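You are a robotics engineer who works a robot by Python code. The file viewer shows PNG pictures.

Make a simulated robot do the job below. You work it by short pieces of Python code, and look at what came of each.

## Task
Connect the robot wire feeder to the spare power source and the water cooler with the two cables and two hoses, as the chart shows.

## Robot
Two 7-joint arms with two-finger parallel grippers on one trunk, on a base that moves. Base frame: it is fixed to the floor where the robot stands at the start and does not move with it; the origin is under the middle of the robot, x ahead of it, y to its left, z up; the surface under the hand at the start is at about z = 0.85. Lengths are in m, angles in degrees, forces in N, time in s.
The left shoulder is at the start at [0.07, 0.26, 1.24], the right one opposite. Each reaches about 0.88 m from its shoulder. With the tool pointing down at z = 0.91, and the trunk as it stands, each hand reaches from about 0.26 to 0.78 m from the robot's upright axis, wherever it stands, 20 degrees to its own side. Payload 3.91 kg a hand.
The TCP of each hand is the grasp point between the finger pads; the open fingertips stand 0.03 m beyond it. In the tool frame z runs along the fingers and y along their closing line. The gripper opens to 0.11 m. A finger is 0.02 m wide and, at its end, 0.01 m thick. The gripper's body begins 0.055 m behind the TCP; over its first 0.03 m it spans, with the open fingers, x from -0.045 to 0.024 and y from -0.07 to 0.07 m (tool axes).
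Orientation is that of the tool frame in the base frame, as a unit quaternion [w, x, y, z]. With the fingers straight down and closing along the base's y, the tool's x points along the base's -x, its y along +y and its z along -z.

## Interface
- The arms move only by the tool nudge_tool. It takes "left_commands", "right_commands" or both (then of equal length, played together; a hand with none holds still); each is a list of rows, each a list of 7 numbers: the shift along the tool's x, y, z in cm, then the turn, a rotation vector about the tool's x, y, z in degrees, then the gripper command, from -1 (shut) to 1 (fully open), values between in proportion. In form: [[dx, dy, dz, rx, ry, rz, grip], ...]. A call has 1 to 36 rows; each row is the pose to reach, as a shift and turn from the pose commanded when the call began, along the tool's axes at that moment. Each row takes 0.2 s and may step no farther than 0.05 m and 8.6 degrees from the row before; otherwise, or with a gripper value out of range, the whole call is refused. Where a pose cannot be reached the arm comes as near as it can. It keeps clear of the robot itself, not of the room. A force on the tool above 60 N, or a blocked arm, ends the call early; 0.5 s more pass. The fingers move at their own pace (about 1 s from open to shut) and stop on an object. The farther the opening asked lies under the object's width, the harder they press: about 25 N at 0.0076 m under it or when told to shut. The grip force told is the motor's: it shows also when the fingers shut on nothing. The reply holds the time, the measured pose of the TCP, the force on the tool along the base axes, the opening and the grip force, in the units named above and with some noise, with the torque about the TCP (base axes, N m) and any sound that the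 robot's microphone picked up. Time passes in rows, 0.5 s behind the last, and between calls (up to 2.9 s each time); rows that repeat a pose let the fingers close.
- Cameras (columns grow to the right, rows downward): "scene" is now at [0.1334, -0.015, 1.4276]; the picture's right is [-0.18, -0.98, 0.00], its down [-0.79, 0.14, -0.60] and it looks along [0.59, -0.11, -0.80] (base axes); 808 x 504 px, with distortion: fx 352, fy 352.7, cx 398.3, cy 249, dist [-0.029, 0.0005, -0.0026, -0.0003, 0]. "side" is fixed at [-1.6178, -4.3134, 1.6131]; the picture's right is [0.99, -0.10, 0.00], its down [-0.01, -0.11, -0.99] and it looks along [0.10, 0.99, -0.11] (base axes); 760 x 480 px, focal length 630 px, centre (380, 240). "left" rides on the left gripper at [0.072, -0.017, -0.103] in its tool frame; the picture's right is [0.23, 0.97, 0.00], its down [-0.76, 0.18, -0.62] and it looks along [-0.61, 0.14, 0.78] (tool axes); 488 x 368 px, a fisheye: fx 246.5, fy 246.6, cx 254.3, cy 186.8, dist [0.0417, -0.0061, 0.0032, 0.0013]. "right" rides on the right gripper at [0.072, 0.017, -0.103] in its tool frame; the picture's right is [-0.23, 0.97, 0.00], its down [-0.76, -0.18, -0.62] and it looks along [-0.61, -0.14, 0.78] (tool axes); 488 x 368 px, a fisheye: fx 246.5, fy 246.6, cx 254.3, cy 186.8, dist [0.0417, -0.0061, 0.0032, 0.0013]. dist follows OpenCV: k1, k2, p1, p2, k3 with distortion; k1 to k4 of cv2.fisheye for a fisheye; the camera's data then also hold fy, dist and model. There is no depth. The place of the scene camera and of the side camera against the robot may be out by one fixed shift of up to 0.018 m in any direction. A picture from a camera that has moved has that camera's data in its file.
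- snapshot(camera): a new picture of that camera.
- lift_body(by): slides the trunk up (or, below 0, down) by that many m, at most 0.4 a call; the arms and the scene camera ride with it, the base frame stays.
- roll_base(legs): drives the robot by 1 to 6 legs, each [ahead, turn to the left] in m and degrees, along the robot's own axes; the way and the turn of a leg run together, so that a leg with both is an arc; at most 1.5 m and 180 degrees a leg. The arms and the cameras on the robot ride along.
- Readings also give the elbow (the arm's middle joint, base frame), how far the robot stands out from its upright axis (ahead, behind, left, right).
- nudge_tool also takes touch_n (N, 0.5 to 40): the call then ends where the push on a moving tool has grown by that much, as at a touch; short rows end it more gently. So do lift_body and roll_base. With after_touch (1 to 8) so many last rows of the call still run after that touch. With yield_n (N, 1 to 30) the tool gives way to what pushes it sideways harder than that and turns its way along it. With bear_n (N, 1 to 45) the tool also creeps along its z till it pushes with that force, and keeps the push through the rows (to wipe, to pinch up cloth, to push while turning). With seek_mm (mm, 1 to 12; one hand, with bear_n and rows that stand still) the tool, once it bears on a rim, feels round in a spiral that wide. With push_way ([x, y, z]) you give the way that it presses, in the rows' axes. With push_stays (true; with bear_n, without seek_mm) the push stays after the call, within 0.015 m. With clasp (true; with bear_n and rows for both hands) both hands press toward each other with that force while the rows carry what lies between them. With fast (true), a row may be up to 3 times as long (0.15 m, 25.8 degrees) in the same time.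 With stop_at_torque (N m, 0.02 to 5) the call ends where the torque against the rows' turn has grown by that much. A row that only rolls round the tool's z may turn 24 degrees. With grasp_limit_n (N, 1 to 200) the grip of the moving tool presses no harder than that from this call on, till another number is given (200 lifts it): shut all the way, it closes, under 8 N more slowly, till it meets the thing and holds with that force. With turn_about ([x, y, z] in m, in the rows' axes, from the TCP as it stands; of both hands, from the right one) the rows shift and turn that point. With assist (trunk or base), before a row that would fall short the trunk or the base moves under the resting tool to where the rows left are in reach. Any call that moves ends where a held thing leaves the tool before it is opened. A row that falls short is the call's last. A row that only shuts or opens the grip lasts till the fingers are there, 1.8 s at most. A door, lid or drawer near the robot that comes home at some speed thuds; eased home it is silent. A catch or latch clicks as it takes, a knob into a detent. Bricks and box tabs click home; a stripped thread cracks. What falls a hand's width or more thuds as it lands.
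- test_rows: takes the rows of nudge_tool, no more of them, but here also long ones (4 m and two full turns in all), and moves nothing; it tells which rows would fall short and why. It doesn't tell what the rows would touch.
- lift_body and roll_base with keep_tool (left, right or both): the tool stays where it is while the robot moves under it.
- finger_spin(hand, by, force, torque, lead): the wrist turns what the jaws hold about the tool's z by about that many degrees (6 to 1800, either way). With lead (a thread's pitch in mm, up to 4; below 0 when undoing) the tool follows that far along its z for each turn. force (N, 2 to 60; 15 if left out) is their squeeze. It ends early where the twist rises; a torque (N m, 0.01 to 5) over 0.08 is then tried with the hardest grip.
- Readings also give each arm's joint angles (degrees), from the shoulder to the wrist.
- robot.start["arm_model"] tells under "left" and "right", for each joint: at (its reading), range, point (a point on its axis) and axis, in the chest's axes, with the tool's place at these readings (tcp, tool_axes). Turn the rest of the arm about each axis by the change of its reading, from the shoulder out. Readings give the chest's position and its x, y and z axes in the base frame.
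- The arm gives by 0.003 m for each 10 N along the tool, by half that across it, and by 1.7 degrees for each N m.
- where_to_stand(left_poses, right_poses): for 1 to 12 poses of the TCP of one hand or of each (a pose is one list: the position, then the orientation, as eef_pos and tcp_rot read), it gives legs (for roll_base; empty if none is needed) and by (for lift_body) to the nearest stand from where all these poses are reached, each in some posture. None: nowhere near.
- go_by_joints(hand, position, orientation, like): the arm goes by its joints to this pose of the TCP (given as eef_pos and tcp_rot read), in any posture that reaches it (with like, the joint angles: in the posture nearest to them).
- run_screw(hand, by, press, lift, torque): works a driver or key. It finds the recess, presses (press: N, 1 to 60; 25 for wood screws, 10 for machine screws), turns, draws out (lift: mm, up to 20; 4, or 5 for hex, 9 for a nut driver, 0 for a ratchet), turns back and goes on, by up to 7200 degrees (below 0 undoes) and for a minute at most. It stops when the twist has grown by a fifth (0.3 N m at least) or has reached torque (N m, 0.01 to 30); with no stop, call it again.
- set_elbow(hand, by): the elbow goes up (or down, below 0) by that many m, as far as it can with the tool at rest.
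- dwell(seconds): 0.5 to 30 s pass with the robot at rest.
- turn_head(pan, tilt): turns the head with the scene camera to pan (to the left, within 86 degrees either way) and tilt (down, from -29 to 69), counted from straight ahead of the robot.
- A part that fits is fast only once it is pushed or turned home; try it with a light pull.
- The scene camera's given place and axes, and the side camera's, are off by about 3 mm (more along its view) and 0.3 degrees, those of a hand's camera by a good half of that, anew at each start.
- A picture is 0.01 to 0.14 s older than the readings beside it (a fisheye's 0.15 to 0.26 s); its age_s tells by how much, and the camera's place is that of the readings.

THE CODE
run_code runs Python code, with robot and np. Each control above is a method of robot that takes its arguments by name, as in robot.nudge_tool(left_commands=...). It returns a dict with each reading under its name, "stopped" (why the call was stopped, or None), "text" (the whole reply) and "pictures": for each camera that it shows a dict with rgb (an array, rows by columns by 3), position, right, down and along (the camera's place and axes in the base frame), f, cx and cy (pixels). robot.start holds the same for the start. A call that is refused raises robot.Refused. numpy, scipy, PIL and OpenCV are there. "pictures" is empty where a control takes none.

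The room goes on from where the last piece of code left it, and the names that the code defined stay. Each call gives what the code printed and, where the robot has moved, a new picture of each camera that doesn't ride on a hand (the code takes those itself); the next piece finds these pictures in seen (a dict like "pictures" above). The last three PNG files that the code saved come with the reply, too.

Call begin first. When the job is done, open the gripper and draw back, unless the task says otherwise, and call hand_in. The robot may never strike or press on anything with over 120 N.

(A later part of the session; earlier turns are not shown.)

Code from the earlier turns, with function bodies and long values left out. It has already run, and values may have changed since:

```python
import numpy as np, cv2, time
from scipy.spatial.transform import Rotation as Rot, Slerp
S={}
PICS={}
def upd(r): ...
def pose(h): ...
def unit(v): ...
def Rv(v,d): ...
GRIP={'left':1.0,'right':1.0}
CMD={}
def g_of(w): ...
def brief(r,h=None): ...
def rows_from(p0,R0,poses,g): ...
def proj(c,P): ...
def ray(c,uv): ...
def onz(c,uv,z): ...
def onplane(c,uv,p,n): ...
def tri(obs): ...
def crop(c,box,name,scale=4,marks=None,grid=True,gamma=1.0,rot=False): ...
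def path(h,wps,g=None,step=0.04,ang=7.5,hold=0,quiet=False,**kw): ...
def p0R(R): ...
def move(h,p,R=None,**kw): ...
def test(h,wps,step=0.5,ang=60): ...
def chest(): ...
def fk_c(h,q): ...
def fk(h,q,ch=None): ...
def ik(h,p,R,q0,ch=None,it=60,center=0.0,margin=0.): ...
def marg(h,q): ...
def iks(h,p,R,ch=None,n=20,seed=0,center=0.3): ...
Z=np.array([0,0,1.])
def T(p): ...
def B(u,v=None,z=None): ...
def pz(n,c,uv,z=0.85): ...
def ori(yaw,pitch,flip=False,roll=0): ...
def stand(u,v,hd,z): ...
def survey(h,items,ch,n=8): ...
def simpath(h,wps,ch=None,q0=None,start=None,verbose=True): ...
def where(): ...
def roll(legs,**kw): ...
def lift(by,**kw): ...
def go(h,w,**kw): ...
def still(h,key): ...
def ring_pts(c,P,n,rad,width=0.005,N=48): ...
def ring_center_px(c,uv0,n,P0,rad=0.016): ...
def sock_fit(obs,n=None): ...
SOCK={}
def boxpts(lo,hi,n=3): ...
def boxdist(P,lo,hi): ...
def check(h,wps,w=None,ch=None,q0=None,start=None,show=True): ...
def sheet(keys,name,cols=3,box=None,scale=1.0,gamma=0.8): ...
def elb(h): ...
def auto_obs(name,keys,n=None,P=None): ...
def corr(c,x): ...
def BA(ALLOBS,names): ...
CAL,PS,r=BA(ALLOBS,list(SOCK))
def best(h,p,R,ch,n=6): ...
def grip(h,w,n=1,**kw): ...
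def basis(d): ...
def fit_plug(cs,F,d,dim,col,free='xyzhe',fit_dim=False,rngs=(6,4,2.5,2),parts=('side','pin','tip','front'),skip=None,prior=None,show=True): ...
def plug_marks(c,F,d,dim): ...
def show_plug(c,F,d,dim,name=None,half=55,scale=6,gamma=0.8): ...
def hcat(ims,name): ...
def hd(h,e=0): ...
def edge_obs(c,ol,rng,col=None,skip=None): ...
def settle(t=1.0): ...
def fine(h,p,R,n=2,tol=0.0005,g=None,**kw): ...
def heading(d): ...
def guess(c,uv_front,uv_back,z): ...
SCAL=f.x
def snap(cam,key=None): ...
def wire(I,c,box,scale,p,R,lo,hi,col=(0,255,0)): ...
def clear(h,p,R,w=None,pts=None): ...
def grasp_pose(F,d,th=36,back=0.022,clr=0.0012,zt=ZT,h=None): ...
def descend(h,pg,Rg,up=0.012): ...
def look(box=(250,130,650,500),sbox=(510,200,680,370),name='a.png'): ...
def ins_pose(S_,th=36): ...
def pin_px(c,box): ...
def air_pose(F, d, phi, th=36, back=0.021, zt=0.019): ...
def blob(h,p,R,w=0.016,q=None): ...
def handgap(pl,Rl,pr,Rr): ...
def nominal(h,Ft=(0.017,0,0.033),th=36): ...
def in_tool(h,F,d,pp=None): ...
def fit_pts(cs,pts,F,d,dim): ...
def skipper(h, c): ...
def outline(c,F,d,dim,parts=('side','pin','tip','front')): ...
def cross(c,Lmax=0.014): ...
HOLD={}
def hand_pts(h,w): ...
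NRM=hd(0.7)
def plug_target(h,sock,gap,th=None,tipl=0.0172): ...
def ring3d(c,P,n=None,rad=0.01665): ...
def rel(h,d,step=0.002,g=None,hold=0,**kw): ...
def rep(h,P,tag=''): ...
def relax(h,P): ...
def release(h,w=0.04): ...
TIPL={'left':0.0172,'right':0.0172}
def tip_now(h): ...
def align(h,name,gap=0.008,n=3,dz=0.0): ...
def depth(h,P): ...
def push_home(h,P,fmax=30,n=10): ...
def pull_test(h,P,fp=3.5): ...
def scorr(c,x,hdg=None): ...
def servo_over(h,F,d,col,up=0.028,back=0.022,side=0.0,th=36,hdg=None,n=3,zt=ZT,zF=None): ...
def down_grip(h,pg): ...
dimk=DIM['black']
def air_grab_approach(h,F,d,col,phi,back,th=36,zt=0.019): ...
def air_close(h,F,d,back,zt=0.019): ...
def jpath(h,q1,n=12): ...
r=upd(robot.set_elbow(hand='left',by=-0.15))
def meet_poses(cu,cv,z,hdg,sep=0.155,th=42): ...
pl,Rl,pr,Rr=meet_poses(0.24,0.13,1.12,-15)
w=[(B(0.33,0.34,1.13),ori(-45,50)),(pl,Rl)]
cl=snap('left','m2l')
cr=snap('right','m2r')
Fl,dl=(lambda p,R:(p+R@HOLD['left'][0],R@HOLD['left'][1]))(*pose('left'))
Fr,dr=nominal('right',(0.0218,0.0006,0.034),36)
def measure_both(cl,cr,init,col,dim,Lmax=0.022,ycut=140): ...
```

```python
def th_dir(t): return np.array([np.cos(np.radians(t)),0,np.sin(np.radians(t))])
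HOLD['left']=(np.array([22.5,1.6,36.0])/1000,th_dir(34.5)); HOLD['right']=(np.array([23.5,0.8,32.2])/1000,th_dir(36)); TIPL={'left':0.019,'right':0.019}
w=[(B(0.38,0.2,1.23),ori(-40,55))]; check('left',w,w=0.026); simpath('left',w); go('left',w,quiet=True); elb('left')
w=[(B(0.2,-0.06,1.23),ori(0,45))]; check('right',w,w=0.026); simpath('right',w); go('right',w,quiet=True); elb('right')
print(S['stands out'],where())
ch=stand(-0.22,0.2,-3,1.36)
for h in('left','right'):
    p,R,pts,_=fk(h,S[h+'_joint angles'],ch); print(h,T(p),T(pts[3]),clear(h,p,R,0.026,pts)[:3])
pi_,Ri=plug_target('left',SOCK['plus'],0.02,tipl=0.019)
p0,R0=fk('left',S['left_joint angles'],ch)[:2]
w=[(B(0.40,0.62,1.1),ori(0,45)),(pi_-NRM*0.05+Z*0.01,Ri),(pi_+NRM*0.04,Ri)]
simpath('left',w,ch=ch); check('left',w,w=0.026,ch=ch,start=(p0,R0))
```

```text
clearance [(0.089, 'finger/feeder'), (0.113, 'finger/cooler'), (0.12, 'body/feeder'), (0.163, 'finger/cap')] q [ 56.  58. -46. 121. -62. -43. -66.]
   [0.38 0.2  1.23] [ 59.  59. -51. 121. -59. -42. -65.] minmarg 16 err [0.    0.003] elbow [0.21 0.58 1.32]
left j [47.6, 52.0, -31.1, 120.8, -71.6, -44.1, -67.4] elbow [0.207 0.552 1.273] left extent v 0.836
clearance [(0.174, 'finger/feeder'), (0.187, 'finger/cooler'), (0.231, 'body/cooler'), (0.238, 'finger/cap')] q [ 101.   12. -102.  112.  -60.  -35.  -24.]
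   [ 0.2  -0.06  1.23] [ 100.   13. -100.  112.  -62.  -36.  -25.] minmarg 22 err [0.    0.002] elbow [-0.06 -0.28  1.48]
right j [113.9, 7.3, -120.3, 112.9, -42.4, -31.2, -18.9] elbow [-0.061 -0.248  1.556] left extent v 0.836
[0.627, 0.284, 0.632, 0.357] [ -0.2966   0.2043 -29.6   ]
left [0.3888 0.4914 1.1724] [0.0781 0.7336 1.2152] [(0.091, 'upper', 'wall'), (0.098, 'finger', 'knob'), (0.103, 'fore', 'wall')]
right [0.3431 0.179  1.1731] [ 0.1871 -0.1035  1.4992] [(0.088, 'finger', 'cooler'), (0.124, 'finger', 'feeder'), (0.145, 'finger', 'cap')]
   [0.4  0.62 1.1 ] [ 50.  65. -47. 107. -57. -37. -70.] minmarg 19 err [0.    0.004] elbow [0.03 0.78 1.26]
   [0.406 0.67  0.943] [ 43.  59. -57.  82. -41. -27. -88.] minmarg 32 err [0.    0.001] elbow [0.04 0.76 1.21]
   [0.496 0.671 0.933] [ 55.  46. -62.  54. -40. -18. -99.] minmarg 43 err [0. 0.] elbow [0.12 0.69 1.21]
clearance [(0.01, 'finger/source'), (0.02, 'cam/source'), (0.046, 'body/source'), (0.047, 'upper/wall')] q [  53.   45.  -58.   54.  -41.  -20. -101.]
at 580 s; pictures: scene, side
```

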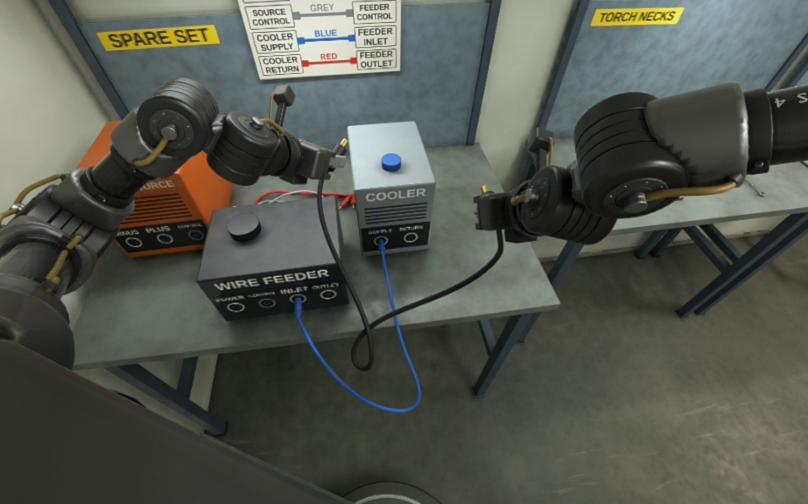

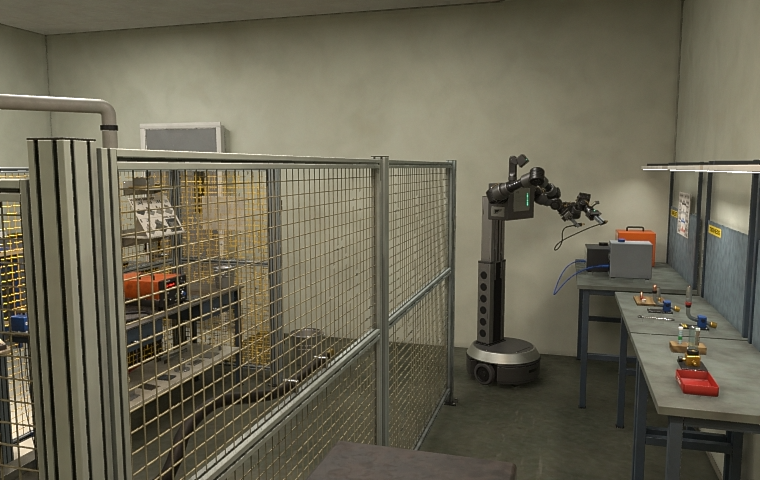

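```python
c4=scorr(PICS['s4'],SCAL,21.5); c6=scorr(PICS['s7'],SCAL,-1.6)
print('wall',T(onz(c6,(262,408),0)),T(onz(c6,(236,470),0)),T(onz(c4,(183,500),0)),T(onz(c4,(243,408),0)))
roll([[0.04,0],[0,27]],touch_n=15); elb('left')
lift(-0.10)
upd(robot.turn_head(pan=22,tilt=42))
w=[(B(0.38,0.60,1.10),ori(0,45)),(pi_-NRM*0.05+Z*0.01,Ri),(pi_+NRM*0.04,Ri)]
simpath('left',w); check('left',w,w=0.026); test('left',w); print(T(pose('left')[0]),T(pose('right')[0]))
```

```text
wall [ 0.6759  0.8851 -0.    ] [0.3998 0.8932 0.    ] [-0.0868  0.8406  0.    ] [0.2659 0.913  0.    ]
t=585.9 stopped=None
  left p=[0.4991, 0.3277, 1.2291] q=[0.138, 0.848, -0.262, 0.44] F=[-1.1, -1.3, -1.3] T=[-0.05, 0.01, 0.12] open=0.0242 gf=24.3 j=[47.9, 52.0, -31.2, 120.9, -72.0, -44.0, -66.9]
  right p=[0.3468, 0.0521, 1.228] q=[-0.025, 0.922, 0.046, 0.384] F=[1.0, 0.3, -1.1] T=[0.05, -0.09, -0.12] open=0.0248 gf=25.0 j=[113.9, 7.3, -120.3, 112.9, -42.4, -31.2, -18.9]
stand [-0.2595  0.1868 -1.9   ] chest z 1.4166
left j [47.9, 52.0, -31.2, 120.9, -72.0, -44.0, -66.9] elbow [0.03  0.723 1.272] left extent v 0.820
t=587.8 stopped=None
  left p=[0.4985, 0.3255, 1.1304] q=[0.138, 0.848, -0.262, 0.44] F=[-0.8, -0.5, -0.2] T=[-0.08, 0.03, 0.12] open=0.0242 gf=25.4 j=[47.9, 51.9, -31.1, 120.9, -72.2, -44.0, -66.8]
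  right p=[0.3456, 0.0502, 1.1305] q=[-0.024, 0.921, 0.046, 0.385] F=[0.2, 1.0, -0.8] T=[0.03, -0.03, -0.14] open=0.0248 gf=25.0 j=[113.9, 7.2, -120.2, 112.9, -42.4, -31.2, -18.9]
chest z 1.3175
   [0.38 0.6  1.1 ] [ 63.  62. -54. 103. -63. -35. -65.] minmarg 17 err [0.    0.004] elbow [0.02 0.76 1.24]
   [0.406 0.67  0.943] [ 57.  56. -65.  74. -46. -22. -86.] minmarg 26 err [0.    0.002] elbow [0.03 0.74 1.2 ]
   [0.496 0.671 0.933] [  67.   39.  -71.   38.  -43.  -10. -100.] minmarg 36 err [0.    0.001] elbow [0.12 0.65 1.2 ]
clearance [(0.01, 'finger/source'), (0.02, 'cam/source'), (0.046, 'body/source'), (0.053, 'finger/table')] q [  66.   39.  -67.   37.  -44.  -12. -103.]
every row is in reach
[0.3446 0.4868 1.1297] [0.3035 0.1753 1.1297]
at 589 s; pictures: scene, side
```

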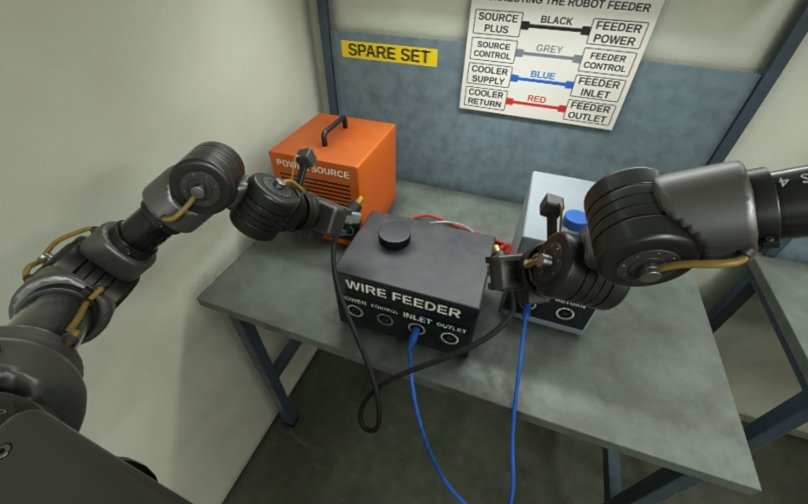

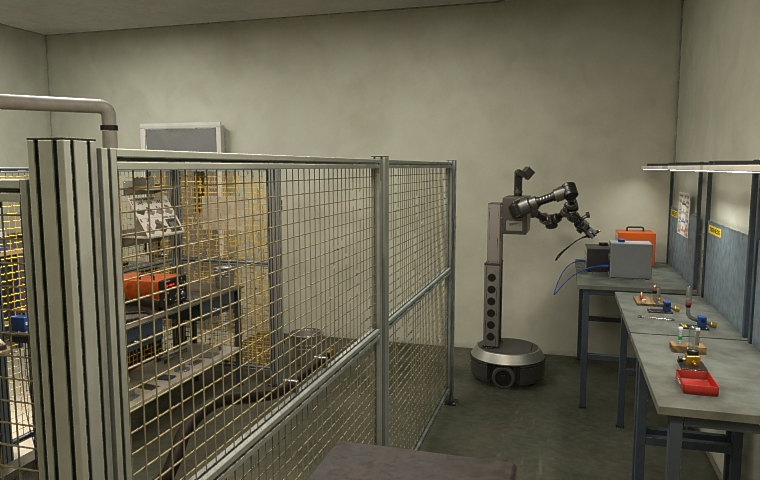

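```python
cs=snap('scene'); print('wall',T(onz(cs,(222,502),0)),T(onz(cs,(279,414),0)))
go('left',[(B(0.39,0.58,1.10),ori(0,45))],step=0.02,quiet=True); elb('left')
w=[(B(0.20,0.33,1.10),ori(35,42))]; check('right',w,w=0.026); go('right',w,step=0.02,quiet=True); elb('right')
pi_,Ri=plug_target('left',SOCK['plus'],0.02,tipl=0.019)
go('left',[(pi_-NRM*0.04+Z*0.01,Ri)],step=0.02,quiet=True); elb('left')
c=still('left','p1'); P,n,e=ring3d(c,SOCK['plus']); print(T(P),n,e)
P2,n,e=ring3d(c,SOCK['sctl']); print(T(P2),n,e)
crop(c,(100,0,420,200),'a.png',3,gamma=0.7,marks=proj(c,[P,P2,tip_now('left')]))
```

```text
wall [-0.0553  0.9044  0.    ] [0.2938 0.8907 0.    ]
left j [55.8, 54.9, -40.1, 101.8, -71.8, -40.6, -67.0] elbow [0.036 0.733 1.204] left extent v 0.828
clearance [(0.066, 'finger/feeder'), (0.119, 'finger/cooler'), (0.13, 'body/feeder'), (0.158, 'finger/knob')] q [ 103.  -14. -104.  106.  -64.  -34.   -9.]
right j [112.3, -17.5, -113.0, 107.2, -53.0, -30.1, -3.6] elbow [0.136 0.054 1.438] left extent v 0.828
left j [48.6, 51.8, -45.4, 70.3, -51.7, -27.6, -96.4] elbow [0.035 0.721 1.165] left extent v 0.810
[0.5349 0.6698 0.915 ] 45 0.0653999614132388
[0.5354 0.5896 0.9158] 72 0.0622849489163086
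at 597 s; pictures: scene, side, a.png
```

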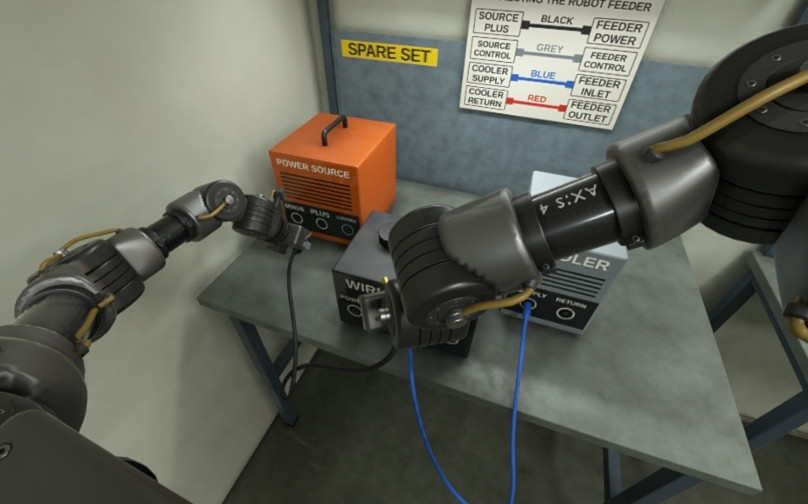

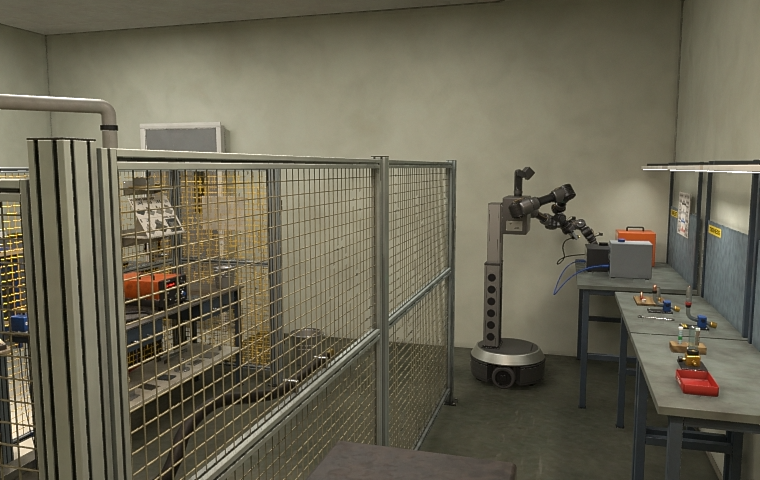

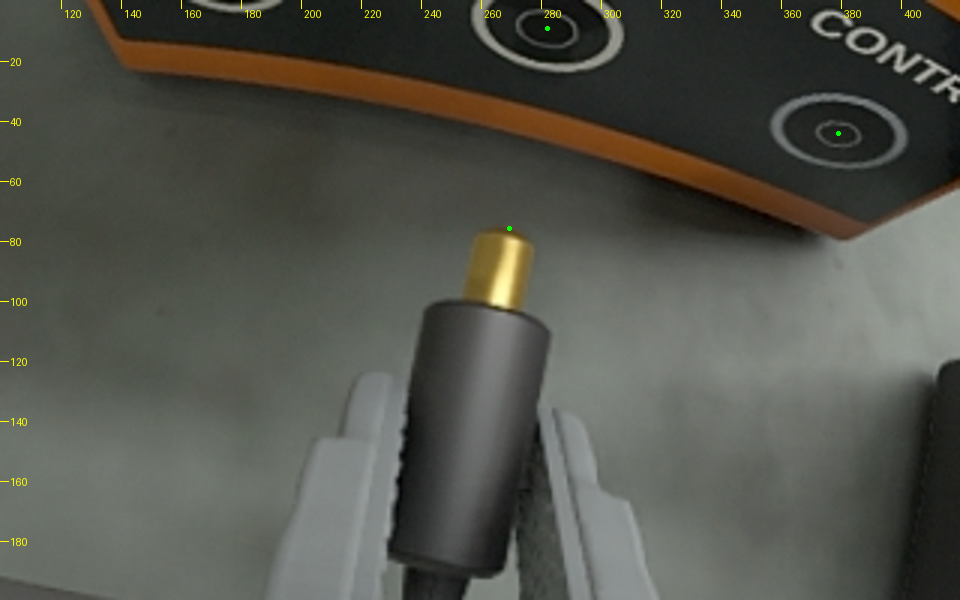

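```python
SOCK['plus']=P; SOCK['sctl']=P2
HOLD['left']=(np.array([22.5,1.3,36.0])/1000,unit(th_dir(34.5)+[0,-0.018,0]))
pi_,Ri=plug_target('left',SOCK['plus'],0.014,tipl=0.019)
settle(0.5); CMD['left']=None; move('left',pi_,Ri,step=0.01,quiet=True,touch_n=6)
P,c=align('left','plus',gap=0.007,n=2)
ims=[crop(c,(215,30,325,140),None,5,gamma=0.7,marks=proj(c,[P,tip_now('left')]))]
r=rel('left',NRM*0.014,step=0.001,touch_n=6); settle(0.5); rep('left',P)
c=snap('left'); ims.append(crop(c,(215,30,325,140),None,5,gamma=0.7)); hcat(ims,'a.png')
```

```text
ring-map [ 0.2  0.4 -0.3] 72 0.08 err [-8.  -1.2  0.6]
ring-map [ 0.6 -0.7  0.2] 72 0.07 err [-2.4  0.9 -2.5]
ring-map [0.9 0.9 2. ] 64 0.08 err [ 3.  -1.5 -2.2]
 tip-ring mm [ 6.7 -0.8 -0.7] F [-2.1 -2.   0.1] Tq [-0.1  -0.05  0.07] open 0.0242 |
at 608 s; pictures: scene, side, a.png
```

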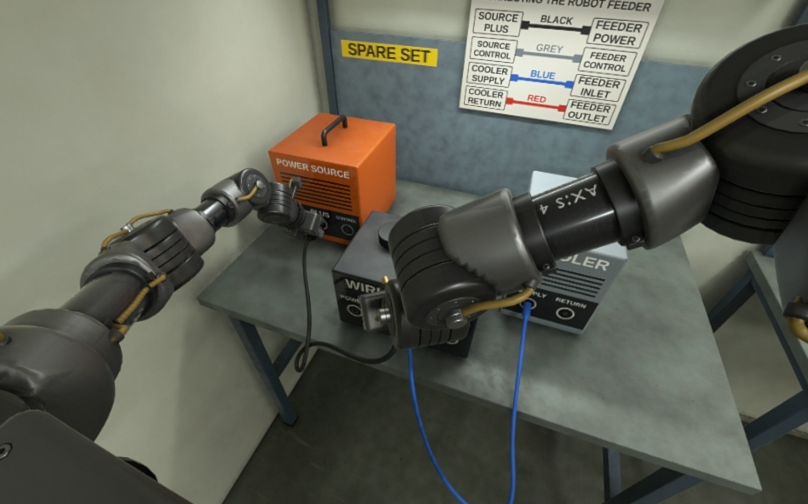

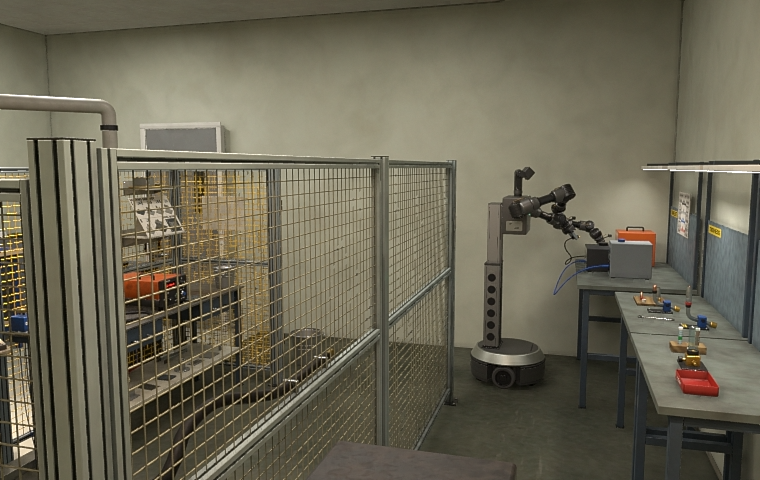

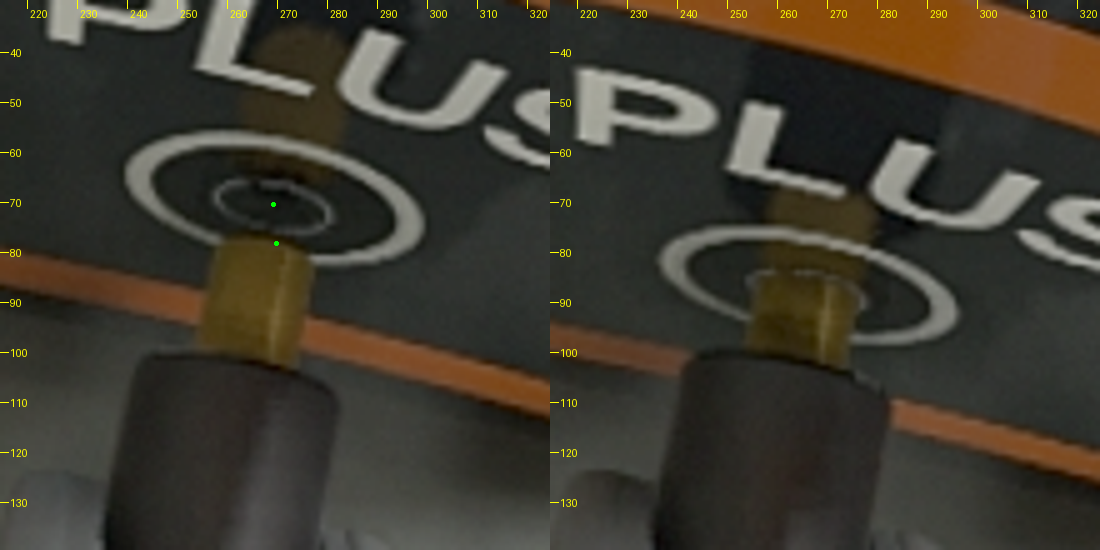

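```python
ok=push_home('left',P,fmax=32); c=still('left',None); crop(c,(215,40,325,150),'a.png',5,gamma=0.7); print(ok)
```

```text
tip-ring mm [ 6.8 -0.9 -0.7] F [-8.2 -4.6  0.7] Tq [-0.09  0.08 -0.01] open 0.0242 | 
 tip-ring mm [10.9 -0.9 -0. ] F [-5.9 -3.1  0.5] Tq [-0.09  0.03  0.03] open 0.0242 | 
 tip-ring mm [10.5 -0.6 -1.1] F [-10.2  -4.1   1. ] Tq [-0.06  0.08  0.01] open 0.0242 | 
 tip-ring mm [12.5 -0.5 -0.7] F [-14.2  -4.4   0.4] Tq [-0.12  0.17 -0.02] open 0.0242 | 
 tip-ring mm [13.1 -0.1 -0.7] F [-19.5  -5.2   4.1] Tq [-0.12  0.16  0.  ] open 0.0242 | 
 tip-ring mm [17.7 -1.7 -0.3] F [-17.1  -5.9   2.8] Tq [-0.09  0.16  0.07] open 0.0242 | heard: snap
home tip-ring mm [17.9 -1.7 -0.3] F [-9.6 -1.9  3.9] Tq [-0.12  0.01  0.08] open 0.0242 | stopped in row 5 (left hand): the force on the tool changed by as much as was asked; the commanded pose now lies on the row's line, as far along as the tool got
True
at 618 s; pictures: scene, side, a.png
```

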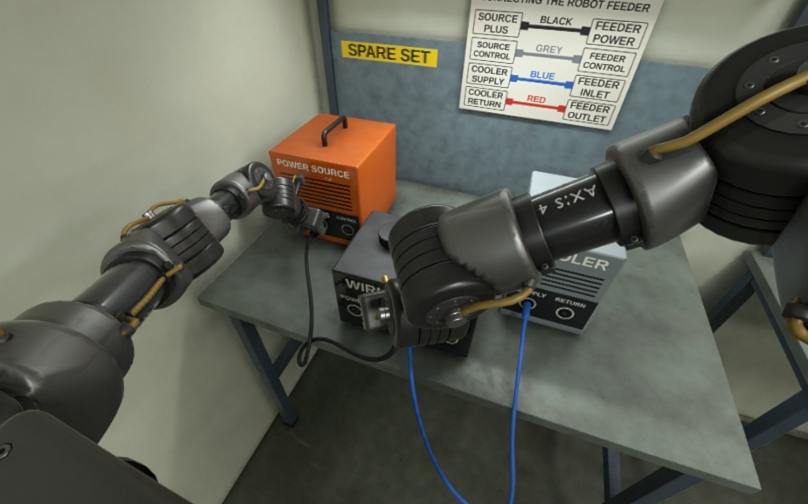

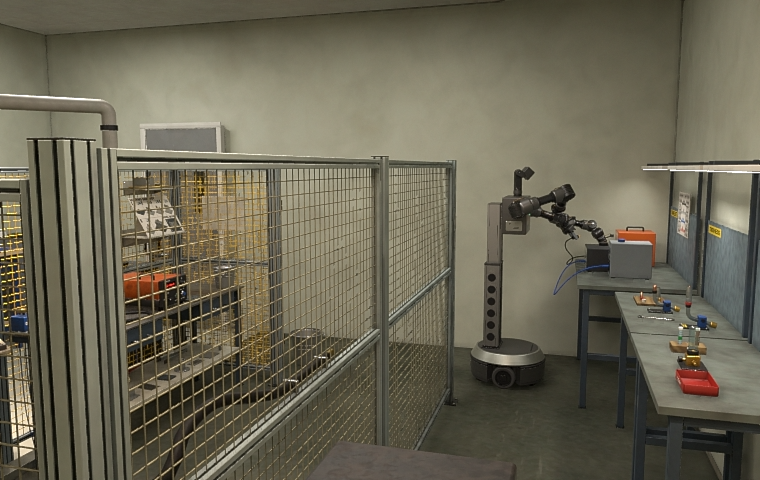

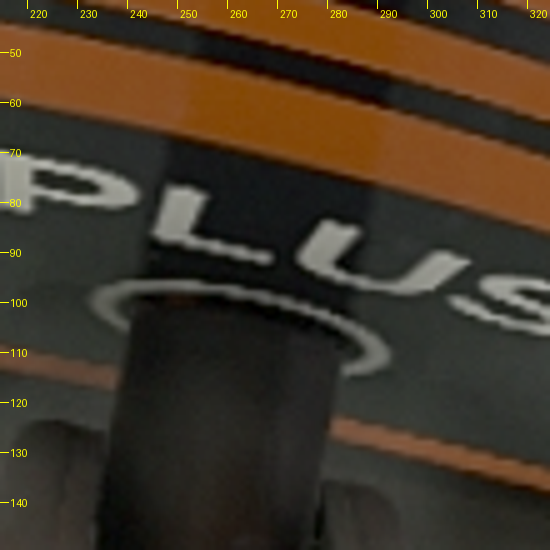

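```python
c1=pull_test('left',P); release('left',0.05)
c2=still('left','p2')
p,R=pose('left')
for x in [(p+B(-0.03,-0.01,0.09),R),(B(0.42,0.55,1.2),ori(-5,42)),(B(0.36,0.42,1.33),ori(-10,35))]:
    check('left',[x]); go('left',[x],step=0.03,quiet=True); elb('left')
hcat([crop(c,(200,55,320,175),None,4,gamma=0.7) for c in(c1,c2)],'a.png')
def plug_target(h,sock,gap,th=None,roll=0):
    Ft,dt=HOLD[h]; th=np.degrees(np.arctan2(dt[2],dt[0])) if th is None else th
    R=Rv(NRM,roll)@ori(0.7,th); tip=Ft+dt*TIPL[h]
    return sock-NRM*gap-R@tip,R
for u,hdg,z in[(-0.26,15,1.32),(-0.26,15,1.42),(-0.26,24,1.42),(-0.32,20,1.42)]:
    ch=stand(u,0.187,hdg,z)
    for rl in(0,25):
        p,R=plug_target('right',SOCK['power'],0.0,roll=rl)
        print(u,hdg,z,rl,'wrist',T(p-R[:,2]*0.19).round(2),[(q.round(0).astype(int).tolist(),round(marg('right',q))) for q in iks('right',p,R,ch,n=5)[:2]])
```

```text
pull tip-ring mm [17.8 -1.7 -0.1] F [ 5.2 -3.2  2. ] Tq [-0.05 -0.16  0.13] open 0.0242 | 
relaxed tip-ring mm [17.8 -1.7 -0.3] F [-4.  -2.2  3.9] Tq [-0.12 -0.21  0.15] open 0.0242 | 
t=624.7 stopped=None
  left p=[0.7056, 0.442, 0.9342] q=[0.055, 0.941, -0.171, 0.286] F=[-0.2, -0.2, 0.0] T=[0.03, 0.0, 0.04] open=0.0501 gf=0.0 j=[62.3, 37.8, -51.6, 36.3, -47.5, -19.2, -112.5]
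  >> left joints allow a turn about the tool's z of: [120.0, -360.0]
opening 0.0501 gf 0.1
None
clearance [(0.039, 'finger/source'), (0.048, 'cam/source'), (0.073, 'body/source'), (0.088, 'wrist/source')] q [ 68.  51. -52.  68. -68. -26. -87.]
left j [65.7, 49.6, -45.5, 65.9, -70.7, -28.6, -90.9] elbow [0.075 0.707 1.228] left extent v 0.801
clearance [(0.065, 'finger/source'), (0.104, 'upper/wall'), (0.105, 'body/source'), (0.105, 'finger/feeder')] q [ 90.  53. -70.  94. -75. -24. -59.]
left j [91.8, 53.1, -73.2, 93.7, -73.4, -22.0, -59.1] elbow [0.077 0.719 1.33 ] left extent v 0.809
clearance [(0.113, 'upper/wall'), (0.124, 'finger/source'), (0.125, 'fore/wall'), (0.147, 'finger/knob')] q [ 129.   37. -104.  100.  -74.    4.  -33.]
left j [132.1, 36.6, -109.2, 101.0, -70.4, 5.3, -32.8] elbow [0.07  0.637 1.52 ] left extent v 0.726
-0.26 15 1.32 0 wrist [0.12 0.45 1.08] [([47, -18, -62, 62, -48, -91, -57], 5)]
-0.26 15 1.32 25 wrist [0.12 0.38 1.07] [([59, -6, -86, 79, -50, -67, -17], 17), ([33, -8, -68, 82, 28, -75, -114], 15)]
-0.26 15 1.42 0 wrist [0.12 0.45 1.08] [([46, -19, -80, 47, -25, -74, -64], 4), ([38, -20, -76, 49, 17, -76, -108], 3)]
-0.26 15 1.42 25 wrist [0.12 0.38 1.07] [([50, -6, -95, 67, -16, -60, -42], 17), ([29, -9, -69, 66, 21, -58, -106], 14)]
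-0.26 24 1.42 0 wrist [0.12 0.45 1.08] [([51, -11, -80, 53, -53, -75, -32], 12)]
-0.26 24 1.42 25 wrist [0.12 0.38 1.07] [([54, 3, -98, 76, -25, -65, -25], 26)]
-0.32 20 1.42 0 wrist [0.12 0.45 1.08] [([52, -15, -78, 41, -31, -67, -59], 8)]
-0.32 20 1.42 25 wrist [0.12 0.38 1.07] [([53, 0, -92, 63, -18, -54, -41], 23)]
at 634 s; pictures: scene, side, a.png
```

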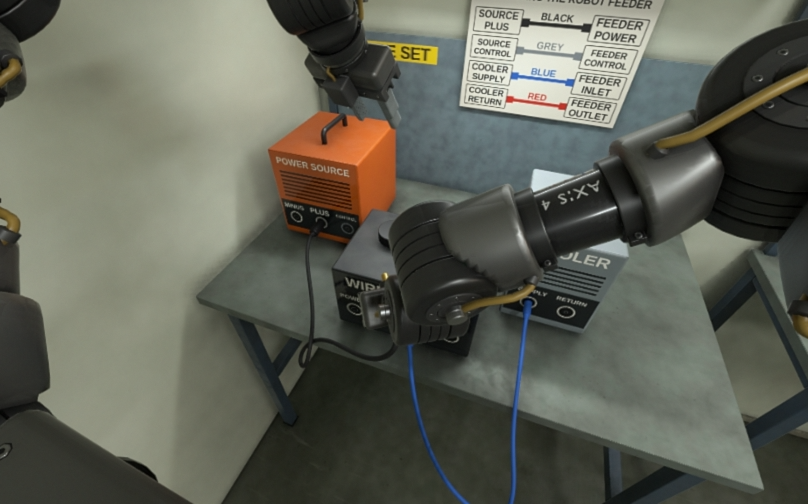

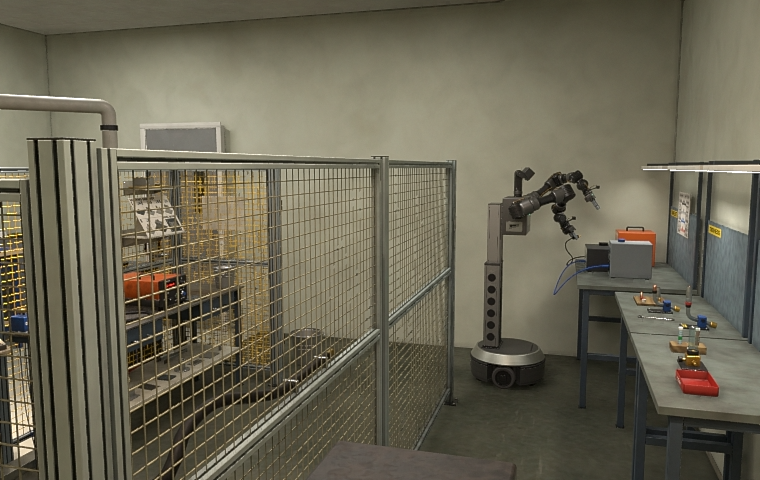

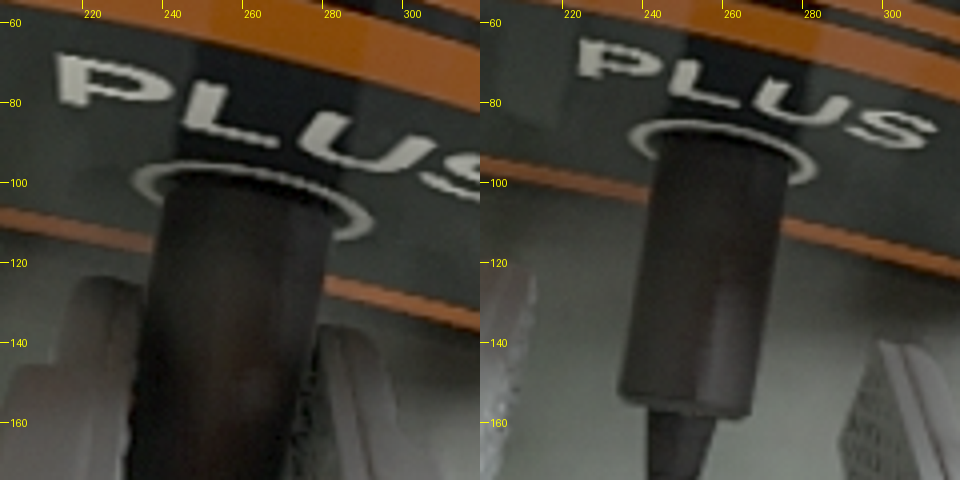

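```python
roll([[0,20]],touch_n=15); elb('left')
pi_,Ri=plug_target('right',SOCK['power'],0.014,roll=22)
w=[(pi_-NRM*0.03+Z*0.06,Ri),(pi_-NRM*0.015,Ri),(pi_,Ri)]
check('right',w+[(pi_+NRM*0.033,Ri)],w=0.026); simpath('right',w); test('right',w+[(pi_+NRM*0.04,Ri)])
```

```text
t=637.0 stopped=None
  left p=[0.4533, 0.4889, 1.327] q=[0.03, 0.95, -0.099, 0.296] F=[-0.2, 0.1, 0.5] T=[-0.05, -0.02, 0.0] open=0.0501 gf=0.1 j=[132.1, 36.6, -109.1, 100.9, -70.4, 5.3, -32.8]
  right p=[0.2909, 0.403, 1.0989] q=[-0.106, 0.892, 0.272, 0.344] F=[1.4, 0.4, -1.3] T=[0.13, -0.23, -0.01] open=0.0249 gf=25.4 j=[112.8, -17.3, -112.6, 107.1, -52.8, -29.7, -4.1]
stand [-0.2609  0.1874 17.9   ] chest z 1.3113
left j [132.1, 36.6, -109.1, 100.9, -70.4, 5.3, -32.8] elbow [-0.102  0.721  1.522] left extent v 0.727
clearance [(0.011, 'finger/feeder'), (0.031, 'cam/feeder'), (0.041, 'finger/table'), (0.048, 'body/feeder')] q [  74.   -8. -103.   77.  -61.  -53.   12.]
   [0.189 0.448 0.988] [  89.  -18. -112.   90.  -76.  -42.   46.] minmarg 5 err [0.    0.009] elbow [0.18 0.21 1.29]
   [0.204 0.448 0.928] [  76.  -14. -108.   82.  -69.  -52.   28.] minmarg 7 err [0.    0.005] elbow [0.18 0.18 1.22]
   [0.219 0.449 0.928] [  74.  -11. -104.   81.  -68.  -55.   21.] minmarg 12 err [0.    0.004] elbow [0.19 0.17 1.2 ]
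every row is in reach
at 637 s; pictures: scene, side
```

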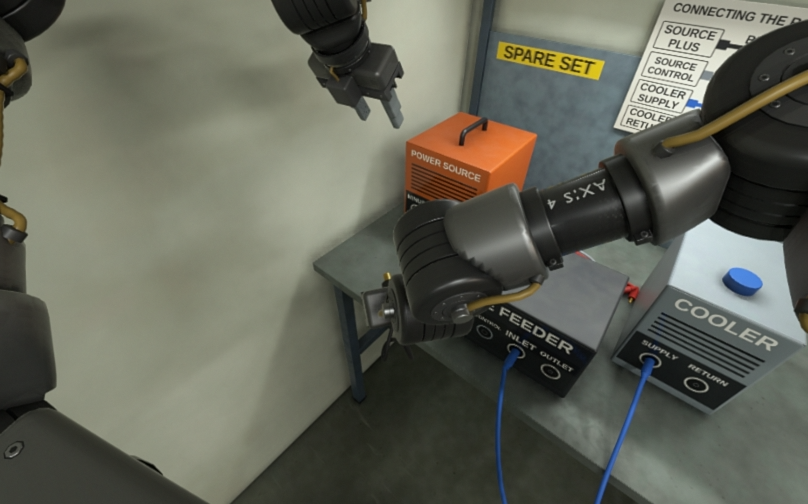

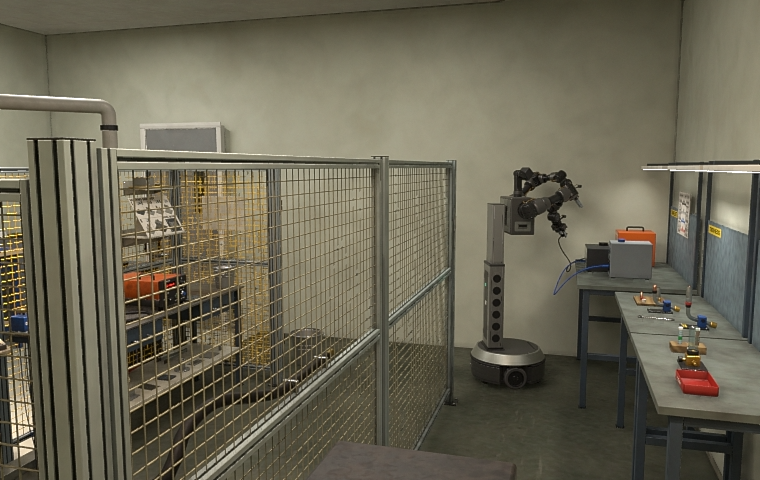

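```python
CT={}
for h,pre in(('left',('l3','l4','l5','l6','l7','m1l','m2l','b1','b2','p1','p2','h5','h4','i7')),('right',('r2','r3','r4','r5','r6','r7','r8','r9','m1r','m2r','g1','g2','g3','g8','i1'))):
    ts=[];Rs=[]
    for k in pre:
        c=PICS[k]; c=c if 'raw' in c else dict(corr(c,CAL[h]),tcp=c['tcp']); p,R=c['tcp']
        ts.append(R.T@(c['position']-p)); Rs.append(R.T@np.stack([c['right'],c['down'],c['along']],1))
    CT[h]=(np.mean(ts,0),Rot.from_matrix(np.array(Rs)).mean().as_matrix()); print(h,CT[h][0],np.std(ts,0))
def tool_from_cam(h,c):
    M=np.stack([c['right'],c['down'],c['along']],1); R=M@CT[h][1].T; return c['position']-R@CT[h][0],R
def tip_cam(h,c):
    p,R=tool_from_cam(h,c); Ft,dt=HOLD[h]; return p+R@(Ft+dt*TIPL[h])
def align(h,name,gap=0.008,n=2,dz=0.0,gain=0.8):
    P=SOCK[name]
    for i in range(n+1):
        settle(0.8); c=snap(h); P,k,e=ring3d(c,P)
        err=tip_cam(h,c)-(P-NRM*gap+Z*dz)
        print('ring-map',(T(P-SOCK[name])*1000).round(1),k,round(e,2),'err',(T(err)*1000).round(1))
        lat=err-NRM*(err@NRM)
        if np.linalg.norm(lat)<0.0011 or i==n: break
        rel(h,-lat*gain+NRM*max(0.0,min(-(err@NRM),0.004)),step=0.004,hold=1,touch_n=5)
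    return P,c
def enter(h,P,c,box):
    ims=[crop(c,box,None,5,gamma=0.7,marks=proj(c,[P,tip_cam(h,c)]))]
    dist=-(tip_cam(h,c)-P)@NRM+0.007
    r=rel(h,NRM*dist,step=0.001,touch_n=6); settle(0.5); rep(h,P)
    c=snap(h); ims.append(crop(c,box,None,5,gamma=0.7)); hcat(ims,'a.png'); return r
go('right',w,step=0.02); elb('right')
P,c=align('right','power')
r=enter('right',P,c,(185,30,295,140))
```

```text
left [ 0.0708 -0.015  -0.1037] [0.0007 0.0005 0.0005]
right [ 0.0717  0.0186 -0.1031] [0.0013 0.0005 0.0008]
t=640.1 stopped=None
  right p=[0.3686, 0.3366, 0.929] q=[-0.125, 0.907, -0.227, 0.331] F=[0.9, -0.1, -0.7] T=[0.0, -0.05, -0.14] open=0.0249 gf=25.1 j=[81.2, -14.3, -114.0, 82.0, -64.0, -47.0, 29.8]
  >> right joints allow a turn about the tool's z of: [310.0, -210.0]
right j [81.2, -14.3, -114.0, 82.0, -64.0, -47.0, 29.8] elbow [0.188 0.184 1.245] left extent v 0.725
ring-map [0.2 0.6 2.2] 72 0.13 err [-6.4 -1.   1.1]
ring-map [0.3 1.  0.8] 64 0.11 err [-1.4  0.2 -0.1]
 tip-ring mm [ 0.8 -0.3 -0.5] F [-1.4  0.2 -2. ] Tq [ 0.03  0.03 -0.05] open 0.0249 |
at 646 s; pictures: scene, side, a.png
```

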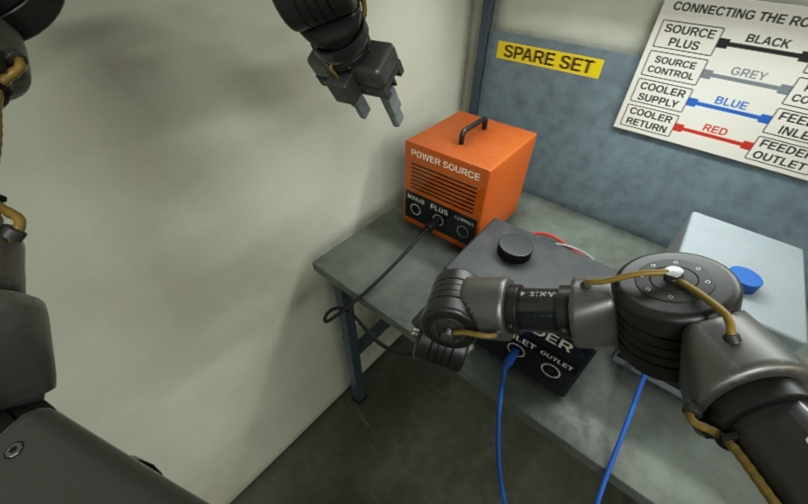

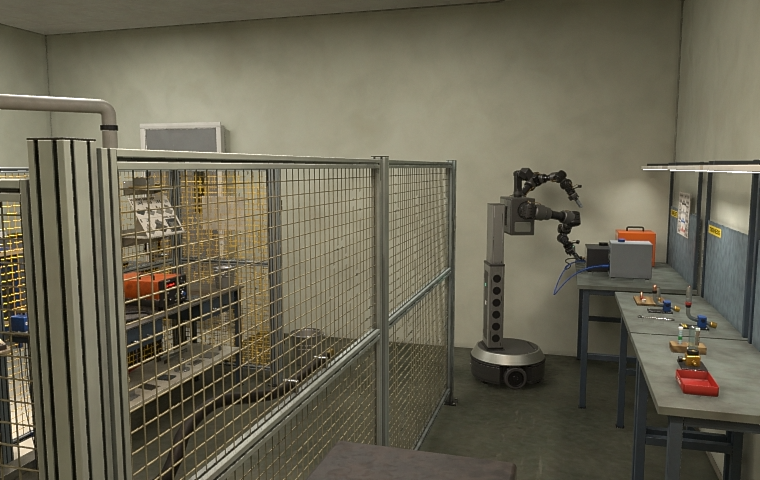

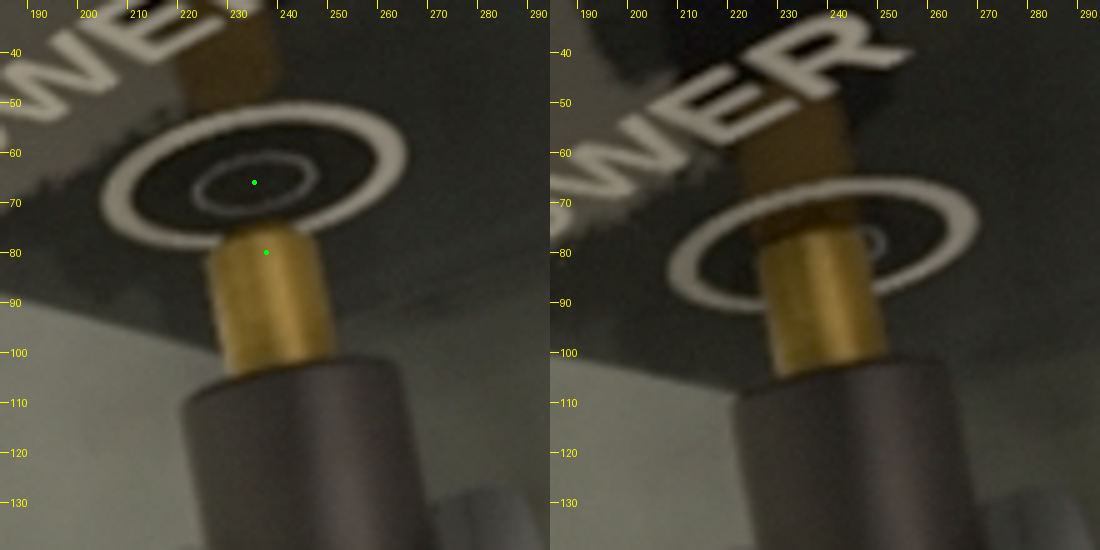

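```python
c=snap('right'); side=unit(c['right']-NRM*(c['right']@NRM))
rel('right',-NRM*0.004+side*0.0015,step=0.004,hold=3)
c=still('right',None); P,k,e=ring3d(c,P); print((T(tip_cam('right',c)-P)*1000).round(1),k,e)
ims=[crop(c,(185,30,295,140),None,5,gamma=0.7,marks=proj(c,[P,tip_cam('right',c)]))]
r=rel('right',NRM*0.011,step=0.001,touch_n=6); rep('right',P); settle(0.5)
c=snap('right'); ims.append(crop(c,(185,30,295,140),None,5,gamma=0.7)); hcat(ims,'a.png')
```

```text
[-2.4 -1.1 -1.1] 61 0.1291002476567677
 tip-ring mm [-0.3 -1.8 -1. ] F [-0.2  0.6 -1.1] Tq [ 0.    0.02 -0.13] open 0.0249 | stopped in row 8 (right hand): the force on the tool changed by as much as was asked; the commanded pose now lies on the row's line, as far along as the tool got
at 651 s; pictures: scene, side, a.png
```

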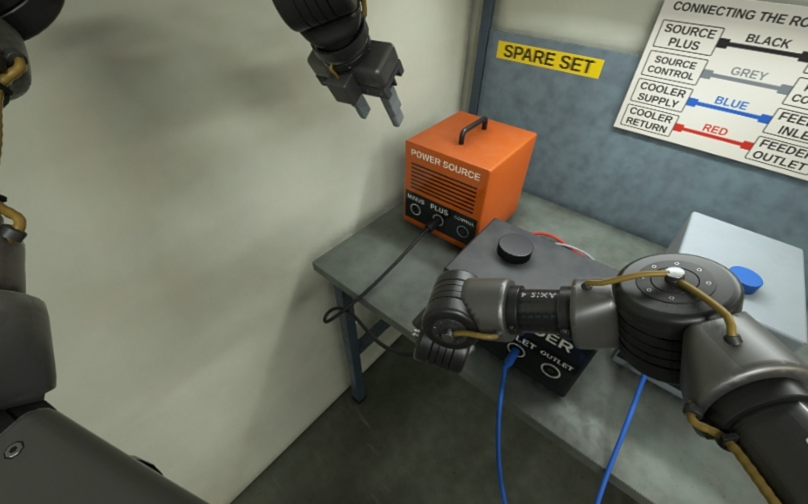

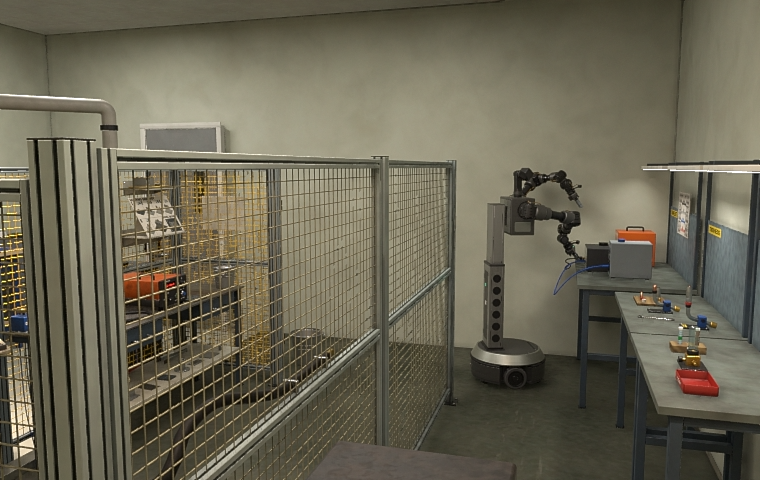

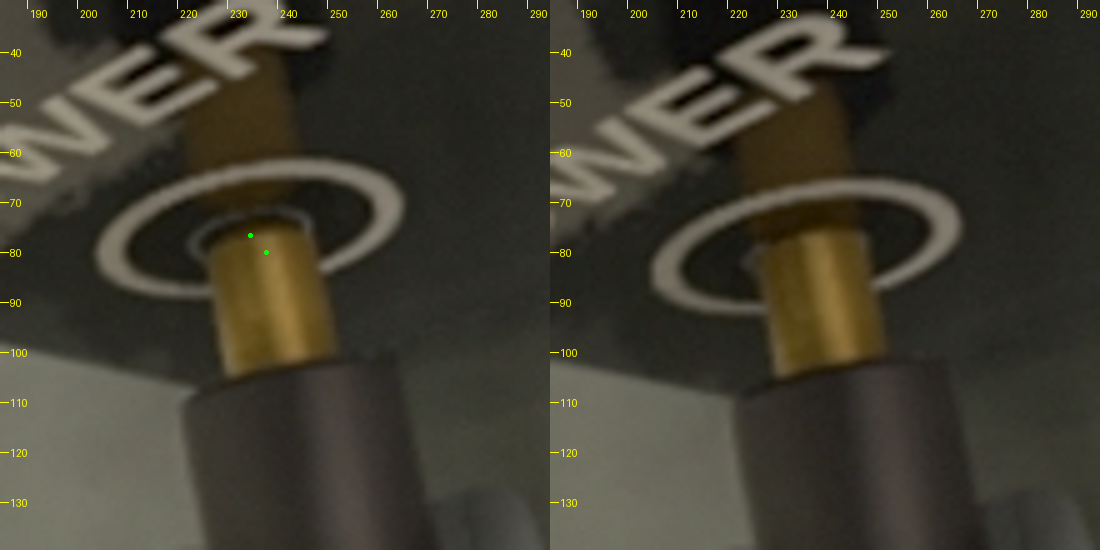

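```python
def seek(h,P,mm=4,bear=12):
    p,R=pose(h)
    r=upd(robot.nudge_tool(**{h+'_commands':[[0,0,0,0,0,0,GRIP[h]]]*3},bear_n=bear,seek_mm=mm,push_way=[float(x) for x in R.T@NRM])); CMD[h]=None; rep(h,P); return r
r=seek('right',P)
c=still('right',None); crop(c,(185,30,295,140),'a.png',5,gamma=0.7)
```

```text
tip-ring mm [11.8  0.9 -5.1] F [-4.6 -0.2 -1.3] Tq [-0.02  0.11 -0.08] open 0.0249 | the right tool went since the first touch: [0.0113, -0.0017, -0.0033] | stopped in row 3 (right hand): it sank and bears again, or is held from two sides; the commanded pose is now the measured one
at 658 s; pictures: scene, side, a.png
```

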